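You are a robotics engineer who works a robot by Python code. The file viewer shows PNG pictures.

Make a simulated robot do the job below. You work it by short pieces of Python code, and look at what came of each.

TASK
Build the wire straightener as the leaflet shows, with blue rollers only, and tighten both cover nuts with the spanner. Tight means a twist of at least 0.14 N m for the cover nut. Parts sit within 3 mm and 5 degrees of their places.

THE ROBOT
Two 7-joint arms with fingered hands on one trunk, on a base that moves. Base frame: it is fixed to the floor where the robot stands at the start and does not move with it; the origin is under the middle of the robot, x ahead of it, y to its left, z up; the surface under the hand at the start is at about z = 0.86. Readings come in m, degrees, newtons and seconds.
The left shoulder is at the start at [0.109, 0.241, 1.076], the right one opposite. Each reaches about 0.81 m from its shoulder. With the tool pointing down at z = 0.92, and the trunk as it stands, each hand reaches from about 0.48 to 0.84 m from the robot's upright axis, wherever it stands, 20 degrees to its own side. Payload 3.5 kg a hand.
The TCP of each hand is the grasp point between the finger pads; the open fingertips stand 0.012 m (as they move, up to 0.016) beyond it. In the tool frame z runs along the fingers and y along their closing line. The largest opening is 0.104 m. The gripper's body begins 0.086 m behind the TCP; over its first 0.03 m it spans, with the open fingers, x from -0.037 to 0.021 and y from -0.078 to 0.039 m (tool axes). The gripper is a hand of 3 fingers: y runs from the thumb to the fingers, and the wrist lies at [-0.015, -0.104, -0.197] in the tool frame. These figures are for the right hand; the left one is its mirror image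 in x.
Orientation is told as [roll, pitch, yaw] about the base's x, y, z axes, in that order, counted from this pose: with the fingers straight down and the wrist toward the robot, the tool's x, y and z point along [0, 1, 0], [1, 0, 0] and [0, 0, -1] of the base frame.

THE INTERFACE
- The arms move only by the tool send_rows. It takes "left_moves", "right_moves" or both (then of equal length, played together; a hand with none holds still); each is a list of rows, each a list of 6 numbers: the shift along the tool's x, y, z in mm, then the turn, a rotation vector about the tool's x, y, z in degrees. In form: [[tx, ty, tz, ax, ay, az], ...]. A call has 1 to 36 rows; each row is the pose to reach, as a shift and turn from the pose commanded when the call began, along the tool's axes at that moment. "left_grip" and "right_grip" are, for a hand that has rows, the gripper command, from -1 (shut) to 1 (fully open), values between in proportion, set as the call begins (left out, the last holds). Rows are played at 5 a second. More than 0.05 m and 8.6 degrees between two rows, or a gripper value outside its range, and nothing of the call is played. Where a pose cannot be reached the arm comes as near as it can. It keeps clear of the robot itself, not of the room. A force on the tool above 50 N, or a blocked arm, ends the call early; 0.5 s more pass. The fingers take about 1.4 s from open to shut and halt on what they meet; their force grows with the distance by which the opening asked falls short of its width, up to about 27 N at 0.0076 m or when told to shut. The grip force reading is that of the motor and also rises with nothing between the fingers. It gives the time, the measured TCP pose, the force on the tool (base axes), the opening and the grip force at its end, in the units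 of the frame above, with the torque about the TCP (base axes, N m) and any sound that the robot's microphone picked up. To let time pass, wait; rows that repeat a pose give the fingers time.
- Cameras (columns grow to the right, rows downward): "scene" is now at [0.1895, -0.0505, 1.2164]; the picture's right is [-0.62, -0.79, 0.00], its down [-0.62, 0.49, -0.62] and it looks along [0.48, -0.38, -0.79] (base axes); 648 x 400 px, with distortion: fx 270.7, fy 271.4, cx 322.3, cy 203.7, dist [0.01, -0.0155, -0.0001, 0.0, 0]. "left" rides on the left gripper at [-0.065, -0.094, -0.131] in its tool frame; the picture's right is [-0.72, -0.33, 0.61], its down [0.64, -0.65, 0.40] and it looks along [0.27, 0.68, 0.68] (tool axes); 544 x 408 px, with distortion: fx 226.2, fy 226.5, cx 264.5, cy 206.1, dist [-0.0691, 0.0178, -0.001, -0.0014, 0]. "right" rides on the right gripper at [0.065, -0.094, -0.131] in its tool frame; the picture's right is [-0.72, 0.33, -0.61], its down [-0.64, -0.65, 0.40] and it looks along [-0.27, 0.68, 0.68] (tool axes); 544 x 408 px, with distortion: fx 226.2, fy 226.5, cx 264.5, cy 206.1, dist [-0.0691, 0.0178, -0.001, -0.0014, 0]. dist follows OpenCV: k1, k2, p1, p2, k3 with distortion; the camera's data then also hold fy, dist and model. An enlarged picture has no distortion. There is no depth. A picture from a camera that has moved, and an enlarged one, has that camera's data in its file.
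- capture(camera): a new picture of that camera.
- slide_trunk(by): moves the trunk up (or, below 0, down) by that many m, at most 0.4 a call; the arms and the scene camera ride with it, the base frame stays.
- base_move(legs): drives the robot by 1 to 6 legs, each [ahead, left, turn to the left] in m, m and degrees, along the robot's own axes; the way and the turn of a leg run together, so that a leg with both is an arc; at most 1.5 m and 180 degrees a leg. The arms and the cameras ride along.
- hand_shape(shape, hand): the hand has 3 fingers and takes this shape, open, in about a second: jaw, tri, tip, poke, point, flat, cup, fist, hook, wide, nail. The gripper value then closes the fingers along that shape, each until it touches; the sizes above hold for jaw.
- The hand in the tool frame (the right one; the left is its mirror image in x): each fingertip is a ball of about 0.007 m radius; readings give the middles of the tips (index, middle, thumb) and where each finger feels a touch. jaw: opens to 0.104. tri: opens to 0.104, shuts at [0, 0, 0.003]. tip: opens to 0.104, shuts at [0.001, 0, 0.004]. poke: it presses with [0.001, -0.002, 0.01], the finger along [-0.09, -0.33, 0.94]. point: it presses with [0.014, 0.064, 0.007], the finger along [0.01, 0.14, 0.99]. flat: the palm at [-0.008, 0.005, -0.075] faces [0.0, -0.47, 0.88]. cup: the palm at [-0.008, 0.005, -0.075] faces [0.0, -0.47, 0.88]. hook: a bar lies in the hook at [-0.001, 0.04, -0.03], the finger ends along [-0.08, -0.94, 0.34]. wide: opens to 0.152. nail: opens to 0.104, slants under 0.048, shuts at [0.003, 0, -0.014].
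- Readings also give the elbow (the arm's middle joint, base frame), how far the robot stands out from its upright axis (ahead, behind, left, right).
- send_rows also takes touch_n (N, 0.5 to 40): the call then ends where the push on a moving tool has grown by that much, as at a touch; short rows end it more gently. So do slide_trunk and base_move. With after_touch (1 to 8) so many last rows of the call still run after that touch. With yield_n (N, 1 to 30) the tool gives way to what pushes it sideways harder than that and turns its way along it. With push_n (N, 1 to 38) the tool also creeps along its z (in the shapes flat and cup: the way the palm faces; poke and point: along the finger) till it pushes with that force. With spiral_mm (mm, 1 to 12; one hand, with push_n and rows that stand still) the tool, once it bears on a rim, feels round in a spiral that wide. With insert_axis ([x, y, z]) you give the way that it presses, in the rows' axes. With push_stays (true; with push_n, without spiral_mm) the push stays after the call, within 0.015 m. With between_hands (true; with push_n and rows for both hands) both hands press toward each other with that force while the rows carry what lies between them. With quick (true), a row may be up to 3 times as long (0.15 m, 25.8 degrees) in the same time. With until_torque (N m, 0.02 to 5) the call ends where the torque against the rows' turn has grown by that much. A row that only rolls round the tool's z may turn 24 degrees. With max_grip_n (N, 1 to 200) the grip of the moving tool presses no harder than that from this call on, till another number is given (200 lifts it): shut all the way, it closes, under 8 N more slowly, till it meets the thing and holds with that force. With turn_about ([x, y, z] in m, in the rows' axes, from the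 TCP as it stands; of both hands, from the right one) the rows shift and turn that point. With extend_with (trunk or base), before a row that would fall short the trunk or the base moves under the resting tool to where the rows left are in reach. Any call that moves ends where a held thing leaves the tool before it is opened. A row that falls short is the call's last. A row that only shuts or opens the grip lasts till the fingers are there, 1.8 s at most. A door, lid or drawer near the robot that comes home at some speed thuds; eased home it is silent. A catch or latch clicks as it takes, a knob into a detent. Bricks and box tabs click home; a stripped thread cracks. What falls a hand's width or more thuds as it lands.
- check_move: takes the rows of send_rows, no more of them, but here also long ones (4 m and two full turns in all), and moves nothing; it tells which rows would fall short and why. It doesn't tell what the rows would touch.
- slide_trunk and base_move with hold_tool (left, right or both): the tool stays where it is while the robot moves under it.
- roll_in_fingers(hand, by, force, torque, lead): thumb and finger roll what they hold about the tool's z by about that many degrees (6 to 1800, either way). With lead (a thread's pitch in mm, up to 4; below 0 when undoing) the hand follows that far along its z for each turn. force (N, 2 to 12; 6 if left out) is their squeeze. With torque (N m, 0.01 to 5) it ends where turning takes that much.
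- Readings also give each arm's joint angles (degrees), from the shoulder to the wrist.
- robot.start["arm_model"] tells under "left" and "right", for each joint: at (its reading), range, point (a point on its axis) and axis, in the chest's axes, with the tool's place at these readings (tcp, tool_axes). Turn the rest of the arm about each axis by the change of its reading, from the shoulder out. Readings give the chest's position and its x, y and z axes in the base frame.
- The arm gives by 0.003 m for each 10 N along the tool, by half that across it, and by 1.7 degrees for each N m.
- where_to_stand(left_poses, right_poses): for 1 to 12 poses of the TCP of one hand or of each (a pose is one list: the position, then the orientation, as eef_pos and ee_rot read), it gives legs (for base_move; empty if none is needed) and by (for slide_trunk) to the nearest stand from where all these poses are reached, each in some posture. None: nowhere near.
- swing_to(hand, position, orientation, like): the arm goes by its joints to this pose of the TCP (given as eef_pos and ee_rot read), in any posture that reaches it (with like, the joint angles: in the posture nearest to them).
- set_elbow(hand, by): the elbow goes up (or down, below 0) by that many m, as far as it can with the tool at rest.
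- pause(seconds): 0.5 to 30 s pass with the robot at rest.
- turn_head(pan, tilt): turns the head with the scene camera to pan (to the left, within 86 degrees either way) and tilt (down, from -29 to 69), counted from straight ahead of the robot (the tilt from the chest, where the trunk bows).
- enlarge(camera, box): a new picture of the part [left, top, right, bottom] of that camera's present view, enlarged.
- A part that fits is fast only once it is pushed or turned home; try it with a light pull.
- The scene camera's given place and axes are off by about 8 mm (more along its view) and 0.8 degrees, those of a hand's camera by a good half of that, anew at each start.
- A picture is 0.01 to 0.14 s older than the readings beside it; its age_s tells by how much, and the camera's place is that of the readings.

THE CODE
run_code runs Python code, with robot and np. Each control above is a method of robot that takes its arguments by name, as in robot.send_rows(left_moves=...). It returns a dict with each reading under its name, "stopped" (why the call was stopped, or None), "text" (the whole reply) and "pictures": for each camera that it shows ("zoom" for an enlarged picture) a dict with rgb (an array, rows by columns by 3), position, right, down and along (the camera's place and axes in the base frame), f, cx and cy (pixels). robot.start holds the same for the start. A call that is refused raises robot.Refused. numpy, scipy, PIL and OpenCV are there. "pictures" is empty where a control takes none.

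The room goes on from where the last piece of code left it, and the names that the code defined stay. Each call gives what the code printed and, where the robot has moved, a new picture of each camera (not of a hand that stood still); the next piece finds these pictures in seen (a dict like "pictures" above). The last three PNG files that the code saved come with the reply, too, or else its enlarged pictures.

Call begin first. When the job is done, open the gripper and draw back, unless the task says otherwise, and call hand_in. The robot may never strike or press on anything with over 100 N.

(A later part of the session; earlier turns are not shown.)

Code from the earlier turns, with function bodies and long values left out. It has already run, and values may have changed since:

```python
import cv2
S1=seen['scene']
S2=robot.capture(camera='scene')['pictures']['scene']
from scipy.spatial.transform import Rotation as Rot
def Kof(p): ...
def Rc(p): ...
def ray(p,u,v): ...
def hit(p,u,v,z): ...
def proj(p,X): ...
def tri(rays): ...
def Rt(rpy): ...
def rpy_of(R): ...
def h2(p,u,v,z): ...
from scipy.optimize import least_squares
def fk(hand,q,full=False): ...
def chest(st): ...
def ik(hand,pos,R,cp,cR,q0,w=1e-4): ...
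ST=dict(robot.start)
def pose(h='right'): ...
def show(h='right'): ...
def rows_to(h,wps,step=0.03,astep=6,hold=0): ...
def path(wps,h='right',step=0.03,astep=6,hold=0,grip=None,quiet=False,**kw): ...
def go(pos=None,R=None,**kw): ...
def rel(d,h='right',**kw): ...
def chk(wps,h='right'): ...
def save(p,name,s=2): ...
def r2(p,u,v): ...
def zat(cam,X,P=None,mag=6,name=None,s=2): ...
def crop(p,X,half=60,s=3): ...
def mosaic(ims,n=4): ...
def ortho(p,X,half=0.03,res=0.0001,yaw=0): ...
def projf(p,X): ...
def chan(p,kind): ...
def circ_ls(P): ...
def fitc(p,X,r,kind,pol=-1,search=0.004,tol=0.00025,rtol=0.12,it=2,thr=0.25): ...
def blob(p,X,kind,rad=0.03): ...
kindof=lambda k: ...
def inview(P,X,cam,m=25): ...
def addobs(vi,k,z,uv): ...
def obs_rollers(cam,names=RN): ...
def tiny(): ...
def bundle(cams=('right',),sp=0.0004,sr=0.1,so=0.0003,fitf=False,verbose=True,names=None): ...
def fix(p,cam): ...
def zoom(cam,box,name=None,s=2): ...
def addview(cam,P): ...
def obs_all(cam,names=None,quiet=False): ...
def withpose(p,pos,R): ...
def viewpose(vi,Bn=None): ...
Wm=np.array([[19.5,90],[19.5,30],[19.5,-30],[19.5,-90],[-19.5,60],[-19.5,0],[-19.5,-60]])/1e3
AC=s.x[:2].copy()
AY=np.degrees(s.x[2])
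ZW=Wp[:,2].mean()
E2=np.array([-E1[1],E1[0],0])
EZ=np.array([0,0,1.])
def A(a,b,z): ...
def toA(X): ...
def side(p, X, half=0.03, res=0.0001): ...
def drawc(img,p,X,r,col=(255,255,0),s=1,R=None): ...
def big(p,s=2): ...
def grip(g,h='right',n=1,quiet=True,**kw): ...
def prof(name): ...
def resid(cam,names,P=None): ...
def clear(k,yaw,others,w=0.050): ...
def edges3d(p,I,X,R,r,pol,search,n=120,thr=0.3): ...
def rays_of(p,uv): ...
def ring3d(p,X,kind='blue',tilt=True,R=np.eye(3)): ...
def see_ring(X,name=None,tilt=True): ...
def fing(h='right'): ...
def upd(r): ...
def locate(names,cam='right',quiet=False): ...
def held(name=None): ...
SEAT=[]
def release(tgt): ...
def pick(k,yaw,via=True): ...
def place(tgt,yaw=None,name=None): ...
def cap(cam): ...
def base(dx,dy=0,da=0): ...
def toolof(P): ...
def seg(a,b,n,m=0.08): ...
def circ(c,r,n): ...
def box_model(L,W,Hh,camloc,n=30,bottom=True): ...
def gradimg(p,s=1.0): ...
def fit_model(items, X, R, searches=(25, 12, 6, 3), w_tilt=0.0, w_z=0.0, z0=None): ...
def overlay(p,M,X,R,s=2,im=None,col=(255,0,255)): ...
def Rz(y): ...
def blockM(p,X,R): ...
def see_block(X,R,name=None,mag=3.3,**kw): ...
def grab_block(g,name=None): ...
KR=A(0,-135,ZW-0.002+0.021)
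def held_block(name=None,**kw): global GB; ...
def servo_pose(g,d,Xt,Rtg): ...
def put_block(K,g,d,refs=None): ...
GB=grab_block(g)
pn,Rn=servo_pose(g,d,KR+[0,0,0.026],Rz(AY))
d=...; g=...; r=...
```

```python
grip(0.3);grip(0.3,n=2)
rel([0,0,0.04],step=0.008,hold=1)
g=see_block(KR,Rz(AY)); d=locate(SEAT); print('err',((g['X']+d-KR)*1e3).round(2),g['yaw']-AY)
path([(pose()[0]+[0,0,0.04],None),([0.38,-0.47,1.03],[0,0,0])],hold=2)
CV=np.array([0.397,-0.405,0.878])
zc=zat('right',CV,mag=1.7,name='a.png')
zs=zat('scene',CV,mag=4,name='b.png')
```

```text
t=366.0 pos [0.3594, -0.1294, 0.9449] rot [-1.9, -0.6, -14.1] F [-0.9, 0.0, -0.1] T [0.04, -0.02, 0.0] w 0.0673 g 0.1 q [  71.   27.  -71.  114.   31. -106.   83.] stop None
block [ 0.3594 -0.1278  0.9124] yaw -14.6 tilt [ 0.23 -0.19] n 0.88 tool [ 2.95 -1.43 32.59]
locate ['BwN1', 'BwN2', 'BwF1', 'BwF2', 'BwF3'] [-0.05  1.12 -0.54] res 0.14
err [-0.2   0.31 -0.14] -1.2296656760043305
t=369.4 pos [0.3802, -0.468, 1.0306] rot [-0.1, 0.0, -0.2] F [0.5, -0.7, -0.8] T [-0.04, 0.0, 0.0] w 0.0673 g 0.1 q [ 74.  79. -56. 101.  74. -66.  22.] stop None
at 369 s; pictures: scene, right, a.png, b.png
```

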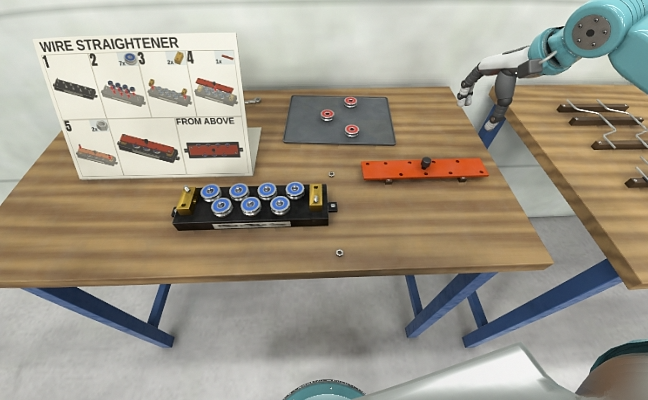

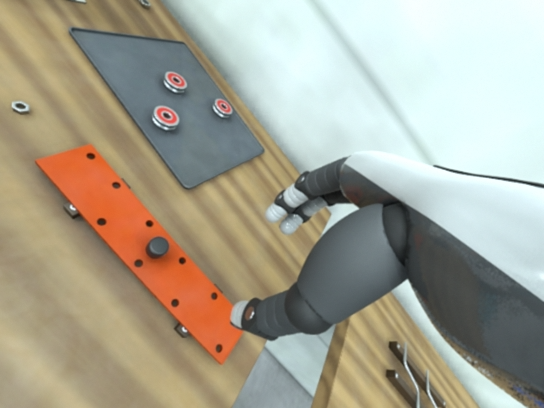

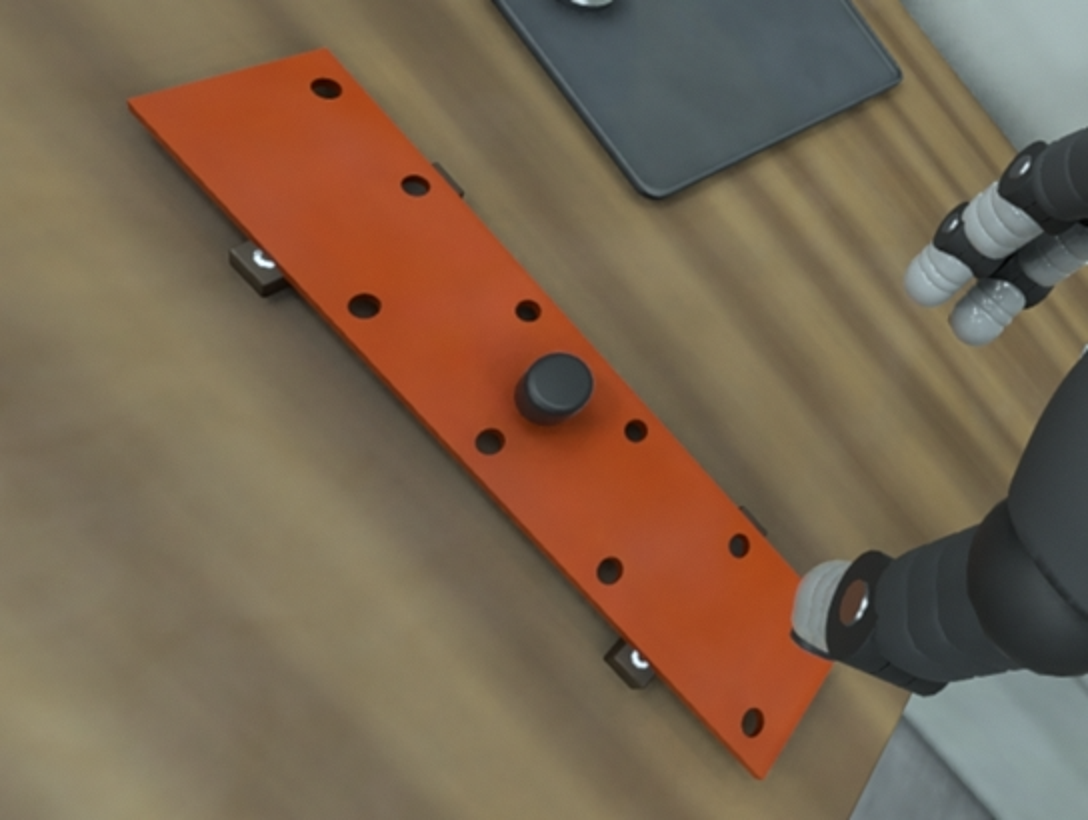

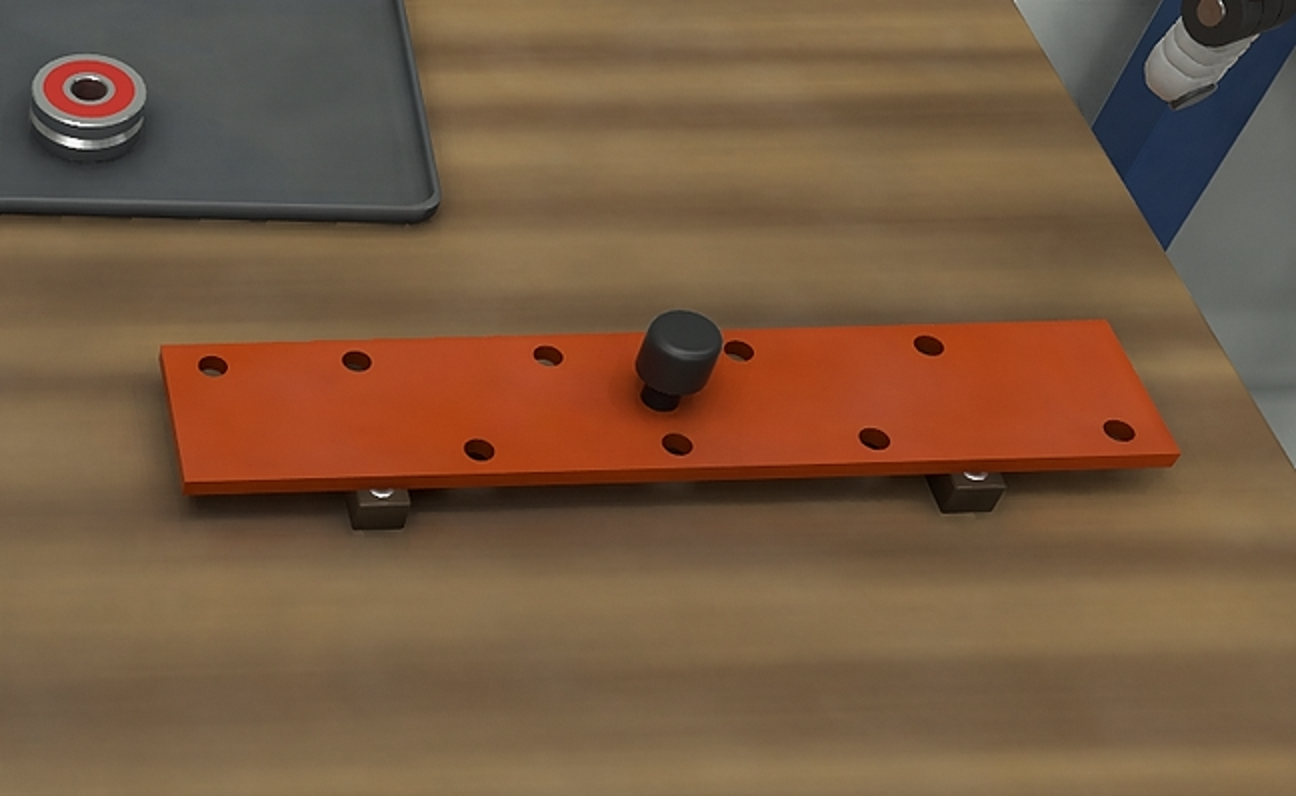

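```python
HOLES=np.array([[19,135],[19.5,90],[19.5,30],[19.5,-30],[19.5,-90],[-19.5,60],[-19.5,0],[-19.5,-60],[-19,-135]])/1e3
px=np.array([(326,88),(415,185),(527,310),(636,430),(739,545),(364,305),(489,441),(609,570),(752,722)],float)
uv=(px+.5)/2-.5
def f(x):
    P=x[:3]+np.c_[HOLES,np.zeros(9)]@Rz(x[3]).T
    return (projf(zc,P)-uv).ravel()
s=least_squares(f,[0.397,-0.405,0.878,-13],x_scale=[1e-3]*3+[1]);print(s.x,s.fun.round(1))
CV=s.x[:3].copy();CY=s.x[3]
for p in[(128,100),(326,48),(762,779)]: print(Rz(CY).T@(h2(zc,*p,CV[2])-CV)*1e3)
X,e=tri([r2(zc,559,383),r2(zs,684,331)]);print('knob top',Rz(CY).T@(X-CV)*1e3,e)
save(side(zs,CV+[0,0,0.012],0.03,0.0001),'b.png',1)
print([fitc(zc,CV+Rz(CY)@np.r_[h,0],0.0045,'red',pol=1,search=0.0015,rtol=.2)['r'] for h in HOLES])
d_=CV-zs['position'];print('tan',np.hypot(*d_[:2])/-d_[2])
```

```text
[  0.3956  -0.4055   0.8795 -13.3758] [-0.1 -0.1  0.  -0.   0.3  0.1 -0.3  0.1 -0.2  0.1 -0.1  0.1  0.2 -0.1  0.1 -0.   0.  -0.1]
[-28.7421 149.2997   0.    ]
[ 28.7522 149.4617   0.    ]
[ -28.8459 -149.7597    0.    ]
knob top [-1.5639 -0.2489 29.1004] [np.float64(9.136579409641638e-05), np.float64(9.136579409637163e-05)]
[np.float64(0.00410883217710345), np.float64(0.004126643637297243), np.float64(0.004007280918844297), np.float64(0.003950727302577778), np.float64(0.0039628294747982755), np.float64(0.004210887141040159), np.float64(0.004084761968667586), np.float64(0.004022834603842467), np.float64(0.004151305277011311)]
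tan 1.1227993763536572
at 369 s; pictures: b.png
```

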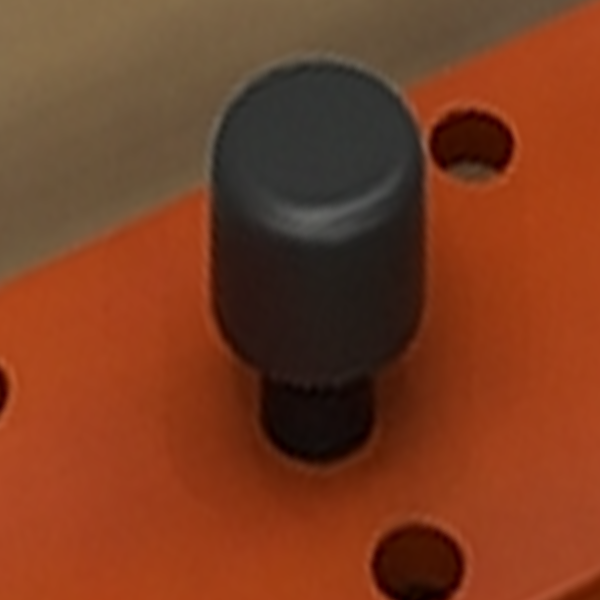

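```python
print([Rz(CY).T@(tri([r2(zs,*a),(CV+Rz(CY)@np.array([-0.029,y,0]),EZ)])[0]-CV)*1e3 for a,y in(((183,482),0.15),((185,495),0.15),((1180,454),-0.15),((1173,466),-0.15))])
def coverM(p,X,R,th=0.006,holes=True):
    M=[box_model(0.058,0.300,th,R.T@(p['position']-X),n=14)]
    if holes: M+=[circ((h[0],h[1],0),0.0045,20) for h in HOLES]
    return np.vstack(M)
def orange_ok(z,M,X,R):
    a=z['rgb'].astype(float); m=((a[...,0]>1.7*a[...,1])&(a[...,0]>60)).astype(np.uint8); m=cv2.dilate(m,np.ones((25,25),np.uint8))
    uv=projf(z,X+M[:,:3]@R.T); h,w=m.shape; ok=(uv[:,0]>3)&(uv[:,0]<w-4)&(uv[:,1]>3)&(uv[:,1]<h-4)
    ok&=((X+M[:,:3]@R.T-z['position'])@z['along'])>0.02
    ii=np.where(ok)[0]; ok[ii]=m[uv[ii,1].astype(int),uv[ii,0].astype(int)]>0; return M[ok]
def see_cover(X,R,name=None,bs=(0.125,0.07,0.0,-0.11),searches=(20,10,5,3),**kw):
    P=cap('right'); items=[]
    for b in bs:
        Y=X+R@np.array([0,b,0])
        if not inview(P,Y,'right',-10): continue
        z=zat('right',Y,P,mag=3); M=orange_ok(z,coverM(z,X,R),X,R)
        if len(M)>5: items.append((z,M))
    g=fit_model(items,X,R,searches=searches,**kw)
    p,Rr=toolof(P); g['tool']=Rr.T@(g['X']-p); g['toolR']=Rr.T@g['R']; g['tp']=p; g['tR']=Rr
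    print('cover',g['X'],'yaw',round(g['yaw'],2),'tilt',g['tilt'].round(2),'n',round(g['n'],2),'tool',(g['tool']*1e3).round(2))
    if name: save(mosaic([cv2.resize(overlay(z,M,g['X'],g['R'],s=1.2),(640,480)) for z,M in items],2),name,1)
    return g
path([(CV+[0,0,0.10],[0,0,CY]),(CV+[0,0,0.05],None)],hold=2,grip=-0.3)
g=see_cover(CV,Rz(CY),'a.png')
```

```text
[array([-29.2353, 149.112 ,   0.0622]), array([-29.4007, 148.505 ,  -5.3189]), array([ -29.4345, -150.4528,    0.6892]), array([ -29.5506, -150.5732,   -4.2965])]
t=370.8 pos [0.3948, -0.4053, 0.929] rot [0.0, 0.2, -13.0] F [-0.3, -0.1, 0.0] T [-0.01, -0.01, 0.01] w 0.0362 g 0.0 q [ 66.  69. -65. 107.  49. -65.  55.] stop None
cover [ 0.3958 -0.4076  0.8777] yaw -13.4 tilt [-0.03  0.11] n 0.97 tool [-1.97  1.08 50.52]
at 371 s; pictures: scene, right, a.png
```

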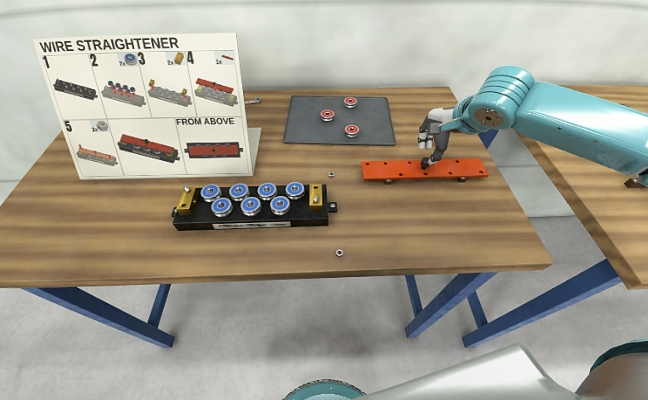

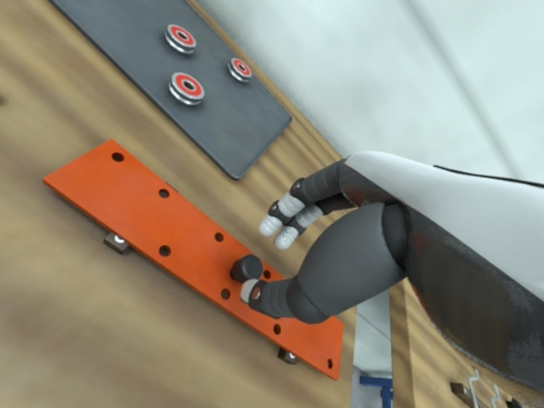

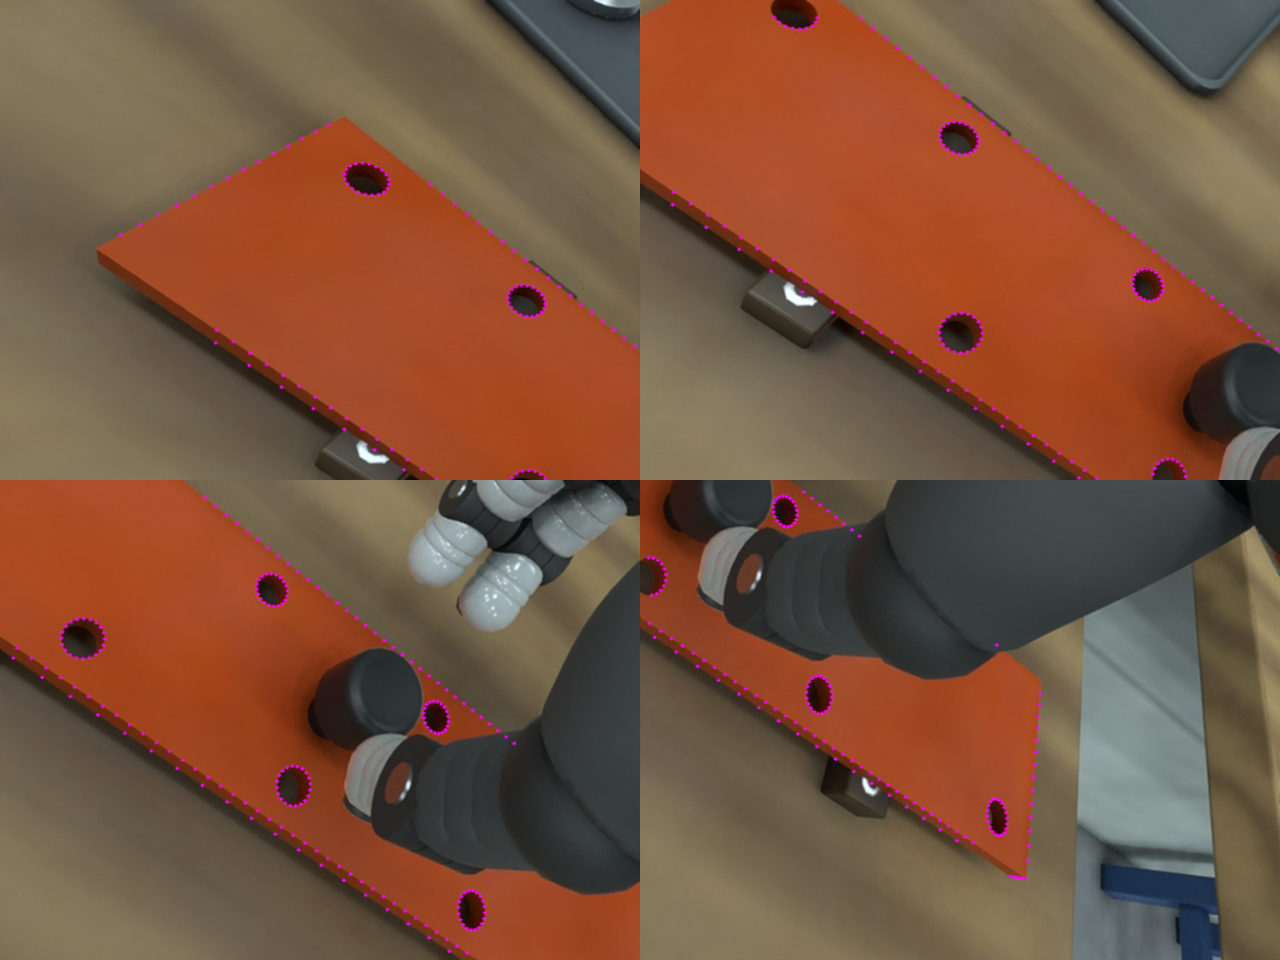

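```python
coverM.__defaults__=(0.005,True)
Rd=Rt([0,0,g['yaw']]); p1=pose()[0]+(g['X']-Rd@np.array([0.0005,0,0.0225])-g['tp'])
r=path([(p1*[1,1,0]+[0,0,pose()[0][2]-0.003],Rd),(p1,None)],step=0.004,touch_n=3,hold=1); fing()
assert not r['stopped']
grip(-1,max_grip_n=18);grip(-1,n=4,quiet=False);fing()
g=see_cover(g['X'],g['R'])
rel([0,0,0.02],step=0.003,hold=3);fing()
g=see_cover(g['X']+[0,0,0.02],g['R'],'a.png');GC=g
```

```text
t=373.1 pos [0.396, -0.4085, 0.9003] rot [0.0, 0.3, -13.4] F [-0.7, -0.3, 0.3] T [0.0, -0.01, -0.03] w 0.0362 g 0.0 q [ 63.  68. -66. 105.  46. -62.  57.] stop None
tips [[0.0084, 0.0246, 0.0046], [-0.0074, 0.025, 0.0037], [0.0005, -0.0264, 0.0026]] touch None
t=375.7 pos [0.3961, -0.4081, 0.9003] rot [0.0, 0.3, -13.4] F [0.1, 1.7, -0.4] T [0.03, -0.01, -0.01] w 0.0129 g 13.5 q [ 63.  68. -66. 105.  46. -62.  57.] stop None
tips [[0.008, 0.0127, 0.0031], [-0.0081, 0.0125, 0.004], [0.0002, -0.0168, 0.0028]] touch [[0.0062, 0.0071, 0.0044], [-0.0061, 0.008, 0.004], [-0.0016, -0.0113, 0.0033]]
cover [ 0.3961 -0.408   0.8794] yaw -13.42 tilt [0.02 0.05] n 0.86 tool [ 0.43 -1.14 22.22]
t=377.8 pos [0.3968, -0.41, 0.9215] rot [0.0, 0.3, -13.4] F [-1.1, -1.0, -8.2] T [0.06, -0.02, 0.0] w 0.0114 g 18.1 q [ 64.  69. -64. 106.  48. -64.  55.] stop None
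tips [[0.0086, 0.0111, 0.0035], [-0.0095, 0.0131, 0.0038], [0.0002, -0.0166, 0.0031]] touch [[0.0061, 0.0073, 0.0046], [-0.0067, 0.0092, 0.0039], [-0.0014, -0.0114, 0.003]]
cover [ 0.395  -0.4092  0.8972] yaw -12.86 tilt [1.85 0.18] n 0.86 tool [-0.2  -0.91 23.32]
at 378 s; pictures: scene, right, a.png
```

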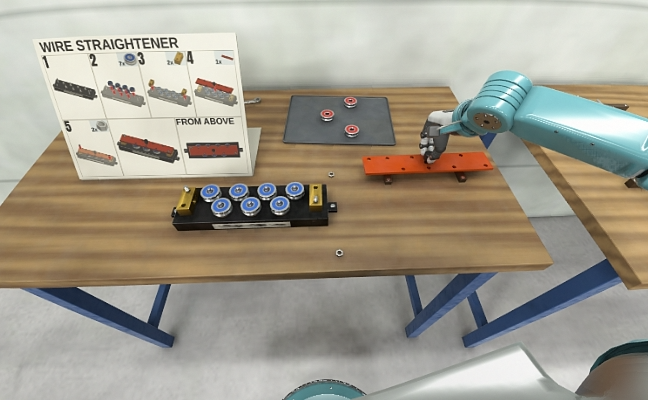

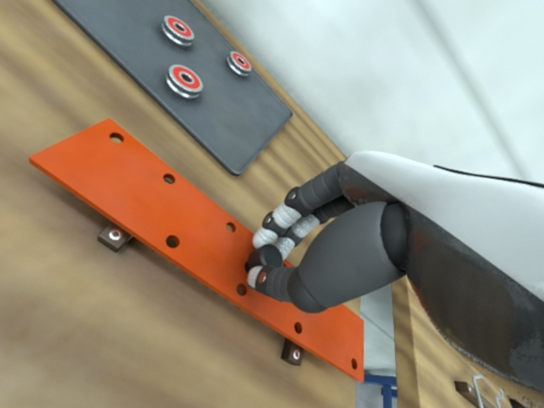

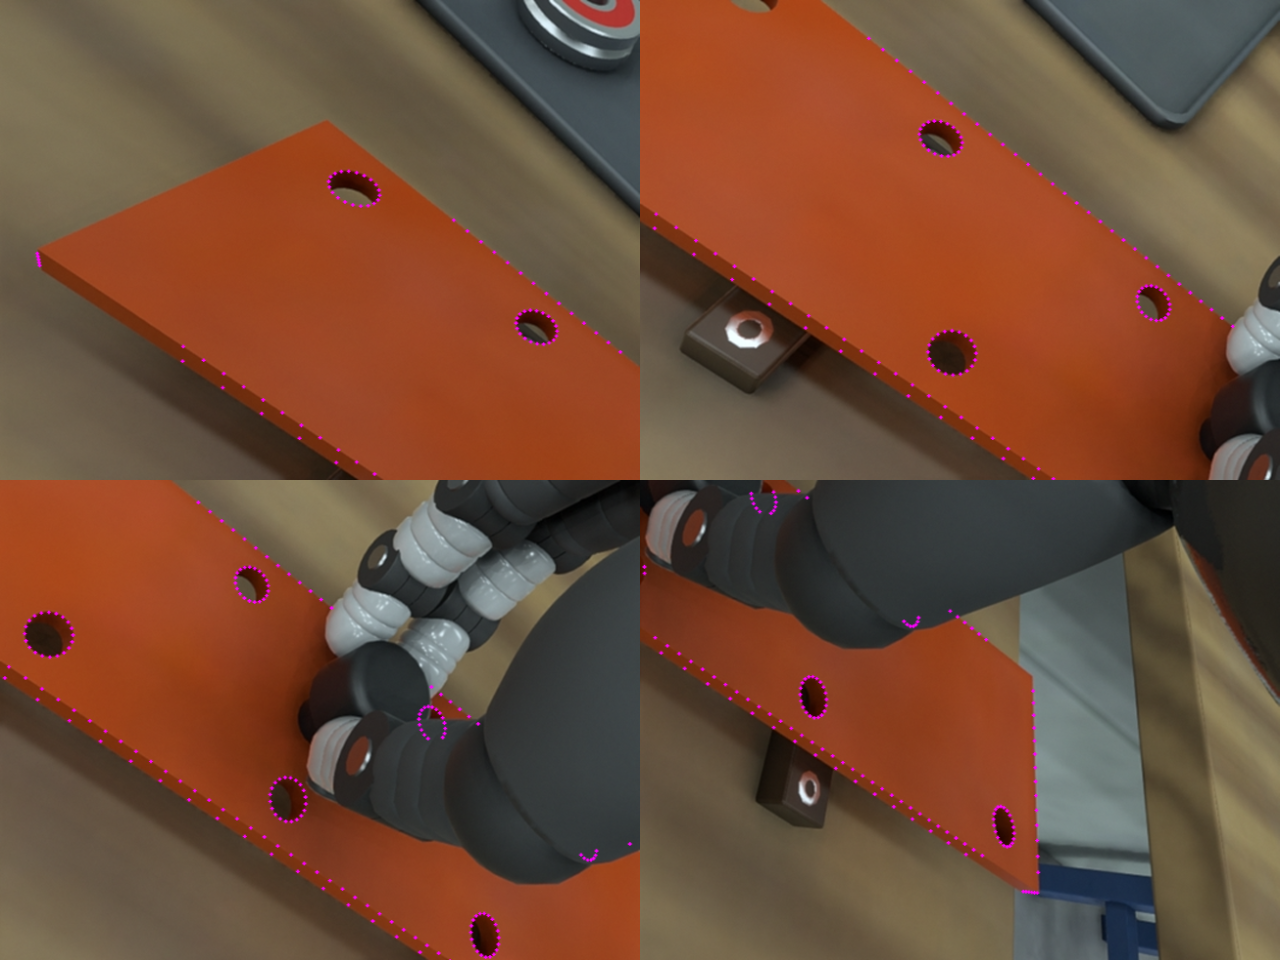

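```python
def held_cover(name=None,**kw):
    global GC
    p,R=toolof(cap('right')); GC=see_cover(p+R@GC['tool'],R@GC['toolR'],name,**kw); return GC
grip(-1,max_grip_n=23,n=5,quiet=False);held_cover()
upd(robot.pause(seconds=4));show();held_cover();fing()
tiny()
```

```text
t=378.9 pos [0.3969, -0.4099, 0.9213] rot [0.0, 0.3, -13.4] F [0.2, -0.4, -8.5] T [0.02, -0.04, 0.0] w 0.0111 g 22.6 q [ 64.  69. -64. 106.  48. -64.  55.] stop None
cover [ 0.395  -0.4089  0.8971] yaw -13.2 tilt [ 2.09 -0.5 ] n 0.88 tool [-0.06 -0.96 23.33]
t=382.9 pos [0.3969, -0.4099, 0.9213] rot [0.0, 0.3, -13.4] F [0.2, 0.4, -7.9] T [0.01, 0.02, -0.01] w 0.0111 g 22.8 q [ 64.  69. -64. 106.  48. -64.  55.] stop None
cover [ 0.395 -0.409  0.897] yaw -13.14 tilt [ 2.09 -0.5 ] n 0.89 tool [-0.08 -0.97 23.32]
tips [[0.0086, 0.0111, 0.0035], [-0.0095, 0.0131, 0.0038], [0.0006, -0.0144, 0.0032]] touch [[0.006, 0.0079, 0.004], [-0.0071, 0.009, 0.0048], [-0.0014, -0.0108, 0.0037]]
at 383 s; pictures: scene, t.png
```

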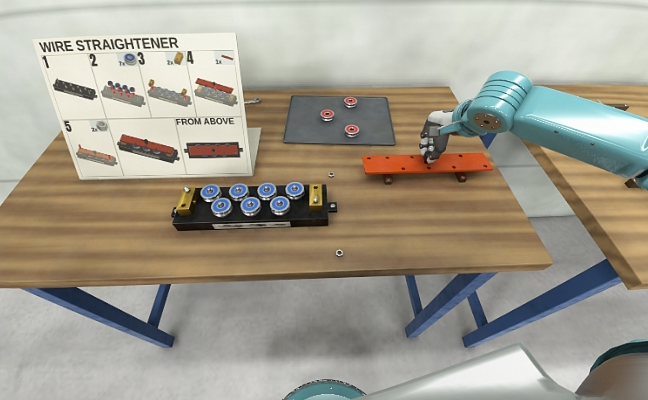

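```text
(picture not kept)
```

```python
def smooth(pos,R=None,n=20,h='right',**kw):
    p0,R0_=pose(h); R1=R0_ if R is None else (Rt(R) if np.ndim(R)==1 else R); rv=Rot.from_matrix(R0_.T@R1).as_rotvec()
    wps=[]
    for i in range(1,n+1):
        s=0.5-0.5*np.cos(np.pi*i/n); wps.append((p0+(np.array(pos)-p0)*s,R0_@Rot.from_rotvec(rv*s).as_matrix()))
    return path(wps,h=h,step=0.049,astep=8.5,**kw)
CT=A(0,0,ZW-0.002+0.021+0.005)
chk([([0.397,-0.41,0.975],None),([0.392,0.004,0.975],None),([0.392,0.004,0.94],None)])
smooth([0.397,-0.41,0.976],n=10)
smooth([0.392,0.004,0.976],n=30,hold=2)
g=held_cover('a.png')
```

```text
every row is in reach
right fingertips at the last pose, as now bent (base frame): [[0.405, 0.011, 0.936], [0.403, -0.006, 0.936], [0.378, 0.009, 0.937]]
t=385.4 pos [0.397, -0.4084, 0.9765] rot [0.0, 0.3, -13.4] F [0.5, -0.2, -8.0] T [-0.01, -0.01, -0.01] w 0.0104 g 22.9 q [ 70.  70. -61. 108.  54. -72.  52.] stop None
t=391.0 pos [0.3924, -0.033, 0.9786] rot [0.2, -0.3, -13.5] F [0.2, -0.9, -0.3] T [-0.01, -0.02, -0.01] w 0.0 g 23.1 q [  83.   11.  -76.   96.   38. -103.   87.] stop stopped in row 26 (right hand): the held thing left the tool; the commanded pose is now the measured one
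cover [ 0.3793 -0.0247  0.9764] yaw -9.49 tilt [ 13.76 -13.11] n 0.12 tool [  5.08 -14.89   2.56]
at 391 s; pictures: scene, right, a.png
```

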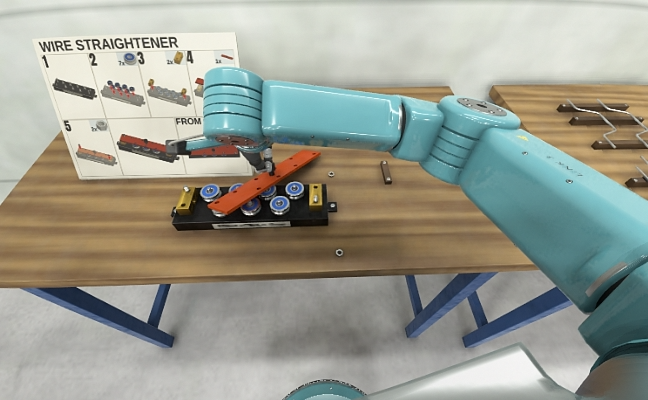

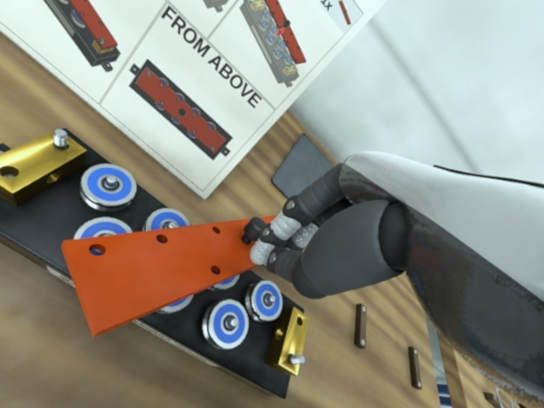

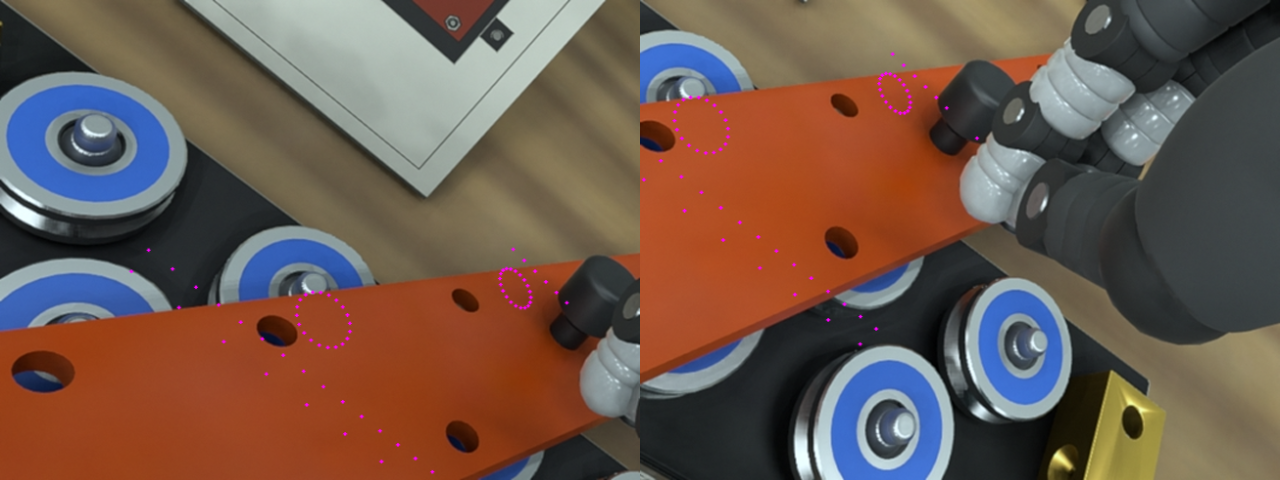

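```python
print(ST['text'][-900:])
rel([0,0,0.04],step=0.01,hold=2)
grip(0.2)
zs=zat('scene',A(15,-10,0.92),mag=3.2,name='a.png')
H=cap('right');zc=zat('right',A(-10,0,0.92),H,mag=1.5,name='b.png')
```

```text
0.1156, 0.5137, 1.249]
right_eef_pos: [0.3924, -0.033, 0.9786]
right_ee_rot: [0.2, -0.3, -13.5]
right_ft_force: [0.2, -0.9, -0.3]
right_wrist_torque: [-0.01, -0.02, -0.01]
right_width: 0.0
right_gripper_force: 23.1
right_shape: tri
right_fingertips: [[0.0073, -0.0011, 0.002], [-0.0109, 0.0033, 0.0033], [-0.0012, 0.0023, -0.0009]]
right_joint angles: [82.7, 10.8, -76.5, 96.3, 38.2, -102.7, 87.4]
right_elbow: [0.2193, -0.2938, 1.1279]
right joints allow a turn about the tool's z of: [90.0, -150.0]
trunk travel left (down, up): [-0.293, 0.461]
robot x, y, heading: [-0.1353, -0.0218, 0.0]
stands out: [0.575, 0.24, 0.599, 0.328]
chest position: [-0.0891, -0.0201, 1.1983]
chest axes: [[0.9911, -0.0003, -0.1329], [0.0004, 1.0, 0.0001], [0.1329, -0.0002, 0.9911]]
head pan, tilt: [-15.0, 52.0]
stopped in row 26 (right hand): the held thing left the tool; the commanded pose is now the measured one
t=392.2 pos [0.3931, -0.0322, 1.0177] rot [0.3, -0.3, -13.5] F [-1.0, -0.2, -0.2] T [-0.01, 0.03, 0.0] w 0.0 g 22.6 q [  92.   11.  -80.   96.   48. -102.   90.] stop None
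at 393 s; pictures: scene, right, a.png, b.png
```

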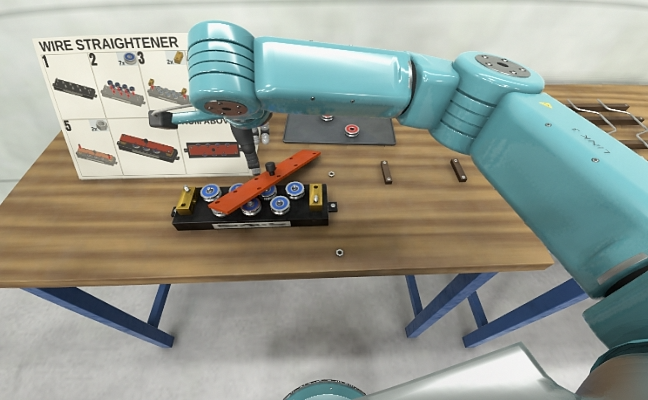

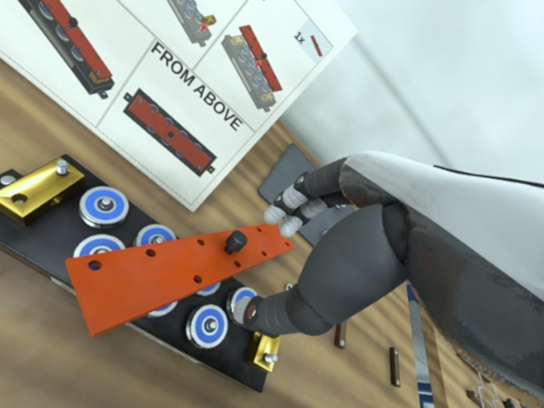

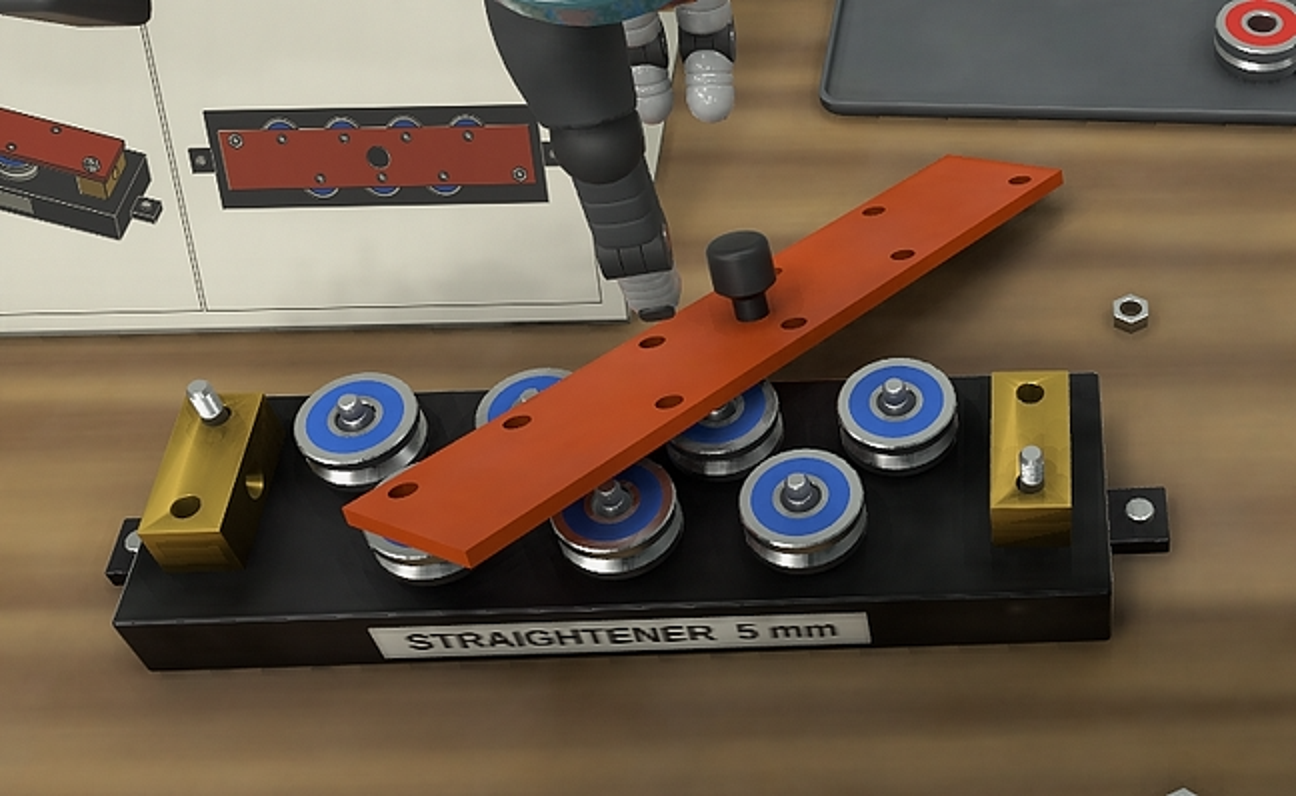

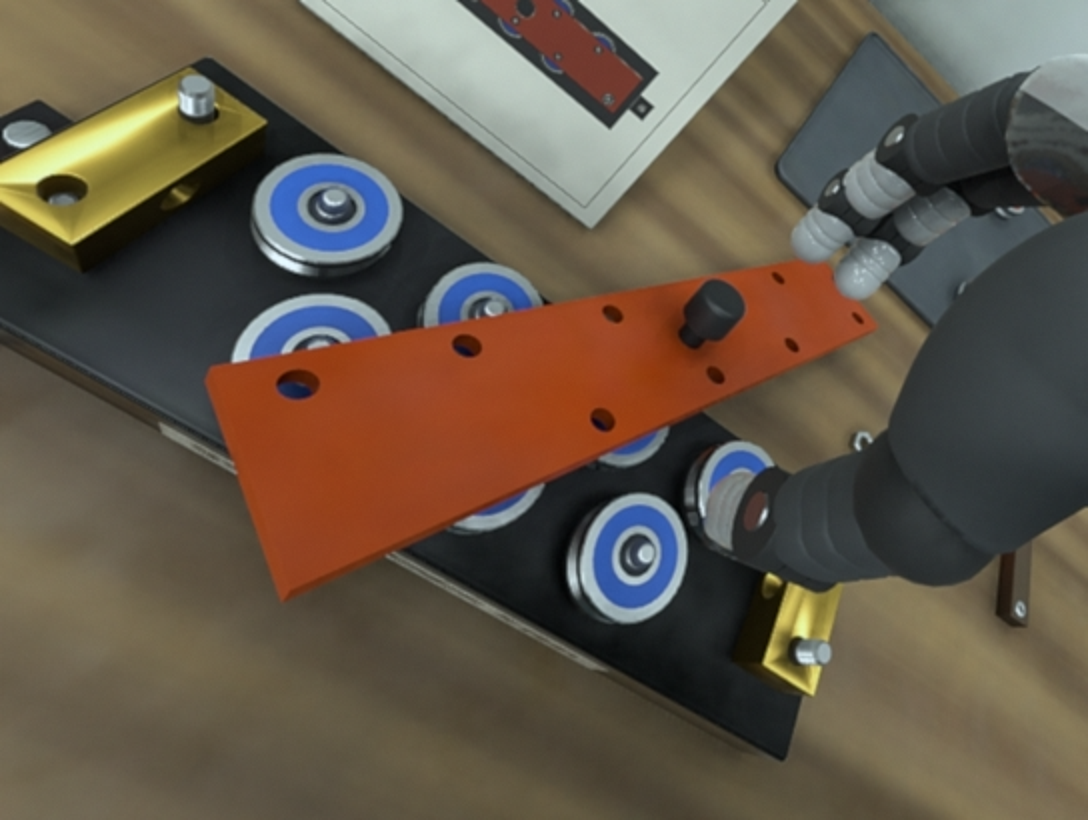

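```python
pz={0:(297,384),1:(467,345),2:(612,314),4:(778,278),5:(602,419),6:(715,374),7:(792,345),8:(857,318)}
ps={0:(402,490),1:(517,422),2:(652,342),4:(874,211),5:(668,402),6:(793,323),7:(902,255),8:(1019,180)}
def f(x):
    P=x[:3]+np.c_[HOLES,np.zeros(9)]@Rot.from_rotvec(x[3:]).as_matrix().T
    return np.r_[(projf(zc,P[list(pz)])-((np.array(list(pz.values()))+.5)/2-.5)).ravel(),0.3*(projf(zs,P[list(ps)])-((np.array(list(ps.values()))+.5)/2-.5)).ravel()]
s=least_squares(f,np.r_[0.44,-0.04,0.91,Rot.from_matrix(Rz(30)).as_rotvec()],x_scale=[1e-3]*3+[.02]*3);print(s.x,s.fun.round(1))
g=see_cover(s.x[:3],Rot.from_rotvec(s.x[3:]).as_matrix(),'a.png',searches=(8,4,3))
print(toA(g['X']),Rot.from_matrix(g['R']).as_euler('xyz',degrees=True))
for c in [(.029,.15),(-.029,.15),(.029,-.15),(-.029,-.15)]: print(c,toA(g['X']+g['R']@np.r_[c,-0.005]))
print('knob',toA(g['X']+g['R']@[0,0,0.02]),g['X']+g['R']@[0,0,0.02])
```

```text
[ 0.4406 -0.0473  0.91    0.1237  0.3789  0.7165] [ 0.4 -0.2 -0.3  0.2  0.1 -0.1 -0.  -0.   0.1  0.   0.1  0.3 -0.2 -0.2  0.3 -0.1 -0.2  0.2 -0.3  0.2 -0.3  0.2 -0.3  0.2 -0.2  0.1 -0.2  0.2 -0.2
  0.1 -0.1  0.1]
cover [ 0.4404 -0.0474  0.9104] yaw 43.81 tilt [21.63  0.76] n 0.92 tool [ -4.2   49.69 108.3 ]
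[ 60.2798 -38.8576   0.9104] [14.5834 16.9119 43.809 ]
(0.029, 0.15) [-42.5494  71.8672   0.9335]
(-0.029, 0.15) [-72.6234  25.2316   0.9504]
(0.029, -0.15) [ 189.5412 -103.9482    0.8612]
(-0.029, -0.15) [ 159.4671 -150.5838    0.8781]
knob [ 67.5634 -36.8548   0.929 ] [ 0.448  -0.0471  0.929 ]
at 393 s; pictures: a.png
```

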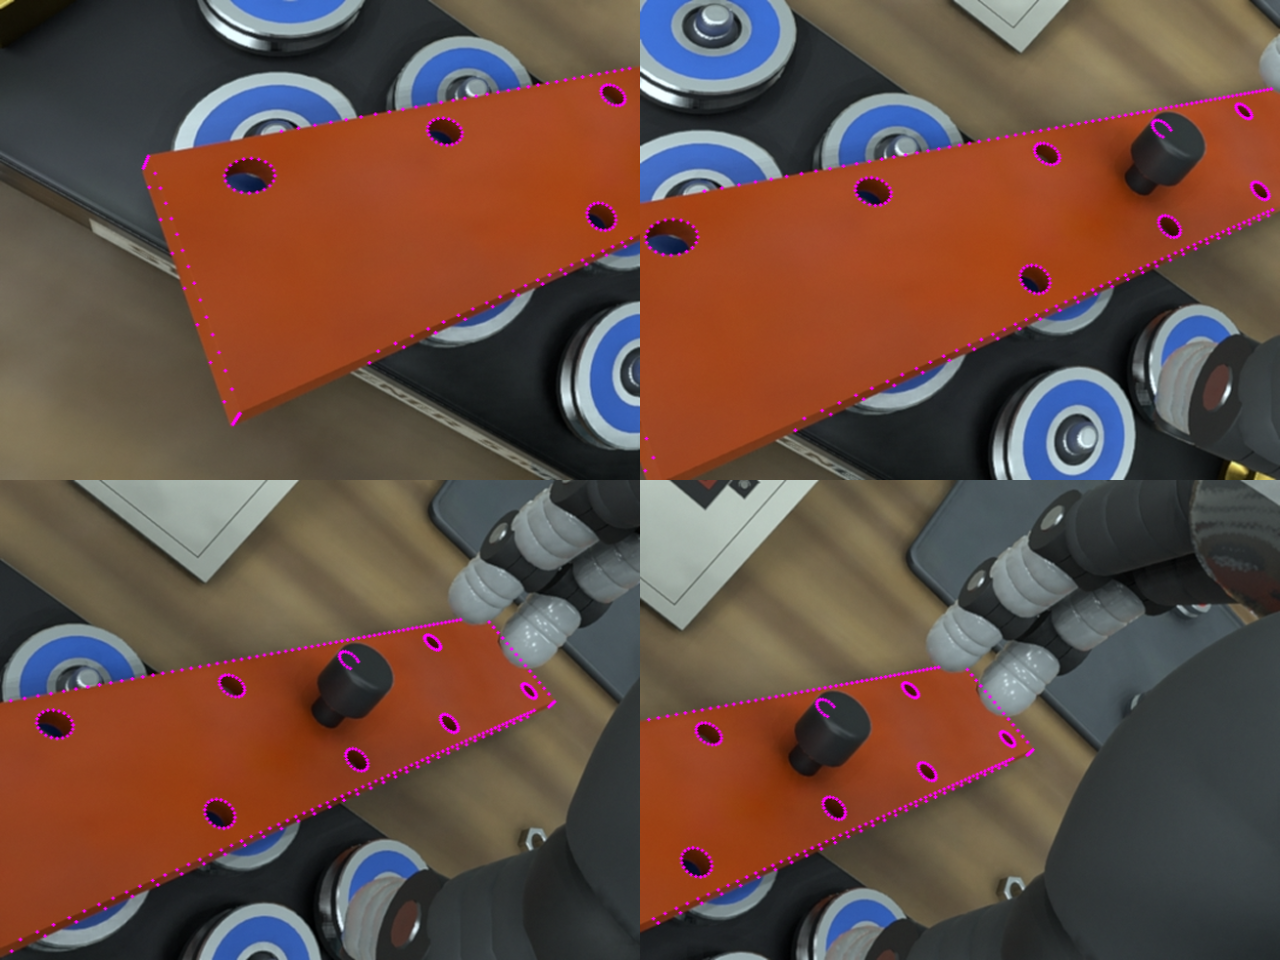

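```python
GL=dict(g)
TOOL_IN_COVER=np.array([[0,1,0],[1,0,0],[0,0,-1.]]).T
Rg=g['R']@TOOL_IN_COVER; pg=g['X']-Rg@np.array([0.0003,-0.0005,-0.0015])
print(pg,rpy_of(Rg))
def roll_clear(P):
    a=toA(P); m=1e3
    for (ra,rb) in Wm*1e3:
        dr=np.hypot(a[0]-ra,a[1]-rb)
        for rad,top in((20,0.909),(4,0.9175)): m=min(m,np.hypot(max(dr-rad,0),max((a[2]-top)*1e3,0)))
    return m
for nm,t in [('thumb',(0,-.041,.003)),('tnail',(0,-.045,.012)),('tkn',(0,-.048,-.013)),('i',(.0085,.041,.004)),('m',(-.0085,.041,.004)),('ikn',(.0085,.053,-.007)),('back',(.024,.06,-.04)),('back2',(.024,.04,-.085))]:
    P=pg+Rg@np.array(t);print(nm,toA(P),'roller clearance',round(roll_clear(P),1))
S=cap('scene');
print('leaflet corner',toA(h2(zc,592,229,0.8615)),toA(h2(zs,628,324,0.8615)))
X,e=tri([r2(zc,700,120),ray(S,252,178)]);
chk([(pg-Rg[:,2]*0.06,Rg),(pg,None)])
cp,cR=chest(ST);print(ik('right',pg,Rg,cp,cR,np.array(ST['right_joint angles'])))
```

```text
[ 0.4404 -0.0473  0.9088] [14.5834 16.9119 43.809 ]
thumb [ 37.8731 -72.0486   0.918 ] roller clearance 10.6
tnail [ 32.5214 -76.1661   0.9108] roller clearance 1.8
tkn [ 40.0704 -76.0748   0.9348] roller clearance 26.3
i [73.4515 -1.2342  0.8953] roller clearance 41.1
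m [ 86.6033 -11.1971   0.8912] roller clearance 49.7
ikn [83.6797  9.5161  0.9019] roller clearance 47.4
back [87.3359 27.5329  0.9342] roller clearance 54.1
back2 [93.3537 15.958   0.9817] roller clearance 91.3
leaflet corner [105.6192  18.2854   0.8615] [104.0705  18.8838   0.8615]
every row is in reach
right fingertips at the last pose, as now bent (base frame): [[0.46, -0.015, 0.898], [0.471, -0.029, 0.894], [0.412, -0.073, 0.919]]
(array([ 83.004 ,  10.48  , -75.9072,  53.4755,  85.0563, -70.3478,   1.7964]), np.float64(1.8453205097094942e-06), np.float64(33.47996548422702))
at 393 s; pictures: scene
```

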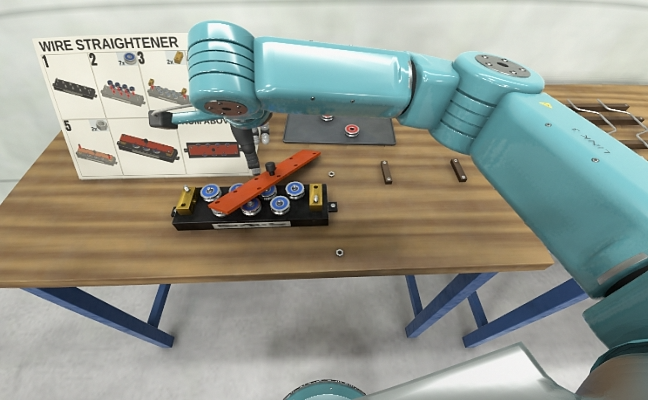

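```python
o,dd=ray(fix(S1,'scene'),405,80); t=(0.0185-(o-np.r_[AC,0])@E2)/(dd@E2); LT=toA(o+t*dd);print('leaflet top right',LT)
o,dd=ray(fix(S2,'scene'),69,89.5); t=(0.0185-(o-np.r_[AC,0])@E2)/(dd@E2);print(toA(o+t*dd))
path([([0.42,-0.06,1.01],[0,0,44]),(pg-Rg[:,2]*0.07,Rg),(pg-Rg[:,2]*0.03,None)],hold=2,grip=0.28)
g=see_cover(GL['X'],GL['R'],'a.png',searches=(12,6,3))
print(g['toolR'])
```

```text
leaflet top right [261.868   18.5      1.1223]
[262.7259  18.5      1.1217]
t=397.3 pos [0.4511, -0.045, 0.9378] rot [14.6, 17.0, 43.9] F [0.8, -0.8, 0.5] T [0.02, -0.02, 0.02] w 0.065 g 0.1 q [ 86.   8. -76.  48.  87. -73.  -1.] stop None
cover [ 0.4406 -0.0479  0.9113] yaw 43.8 tilt [21.57  0.8 ] n 0.92 tool [-0.85 -1.37 29.81]
[[-0.0019  1.      0.0002]
 [ 1.      0.0019 -0.    ]
 [-0.      0.0002 -1.    ]]
at 397 s; pictures: scene, right, a.png
```

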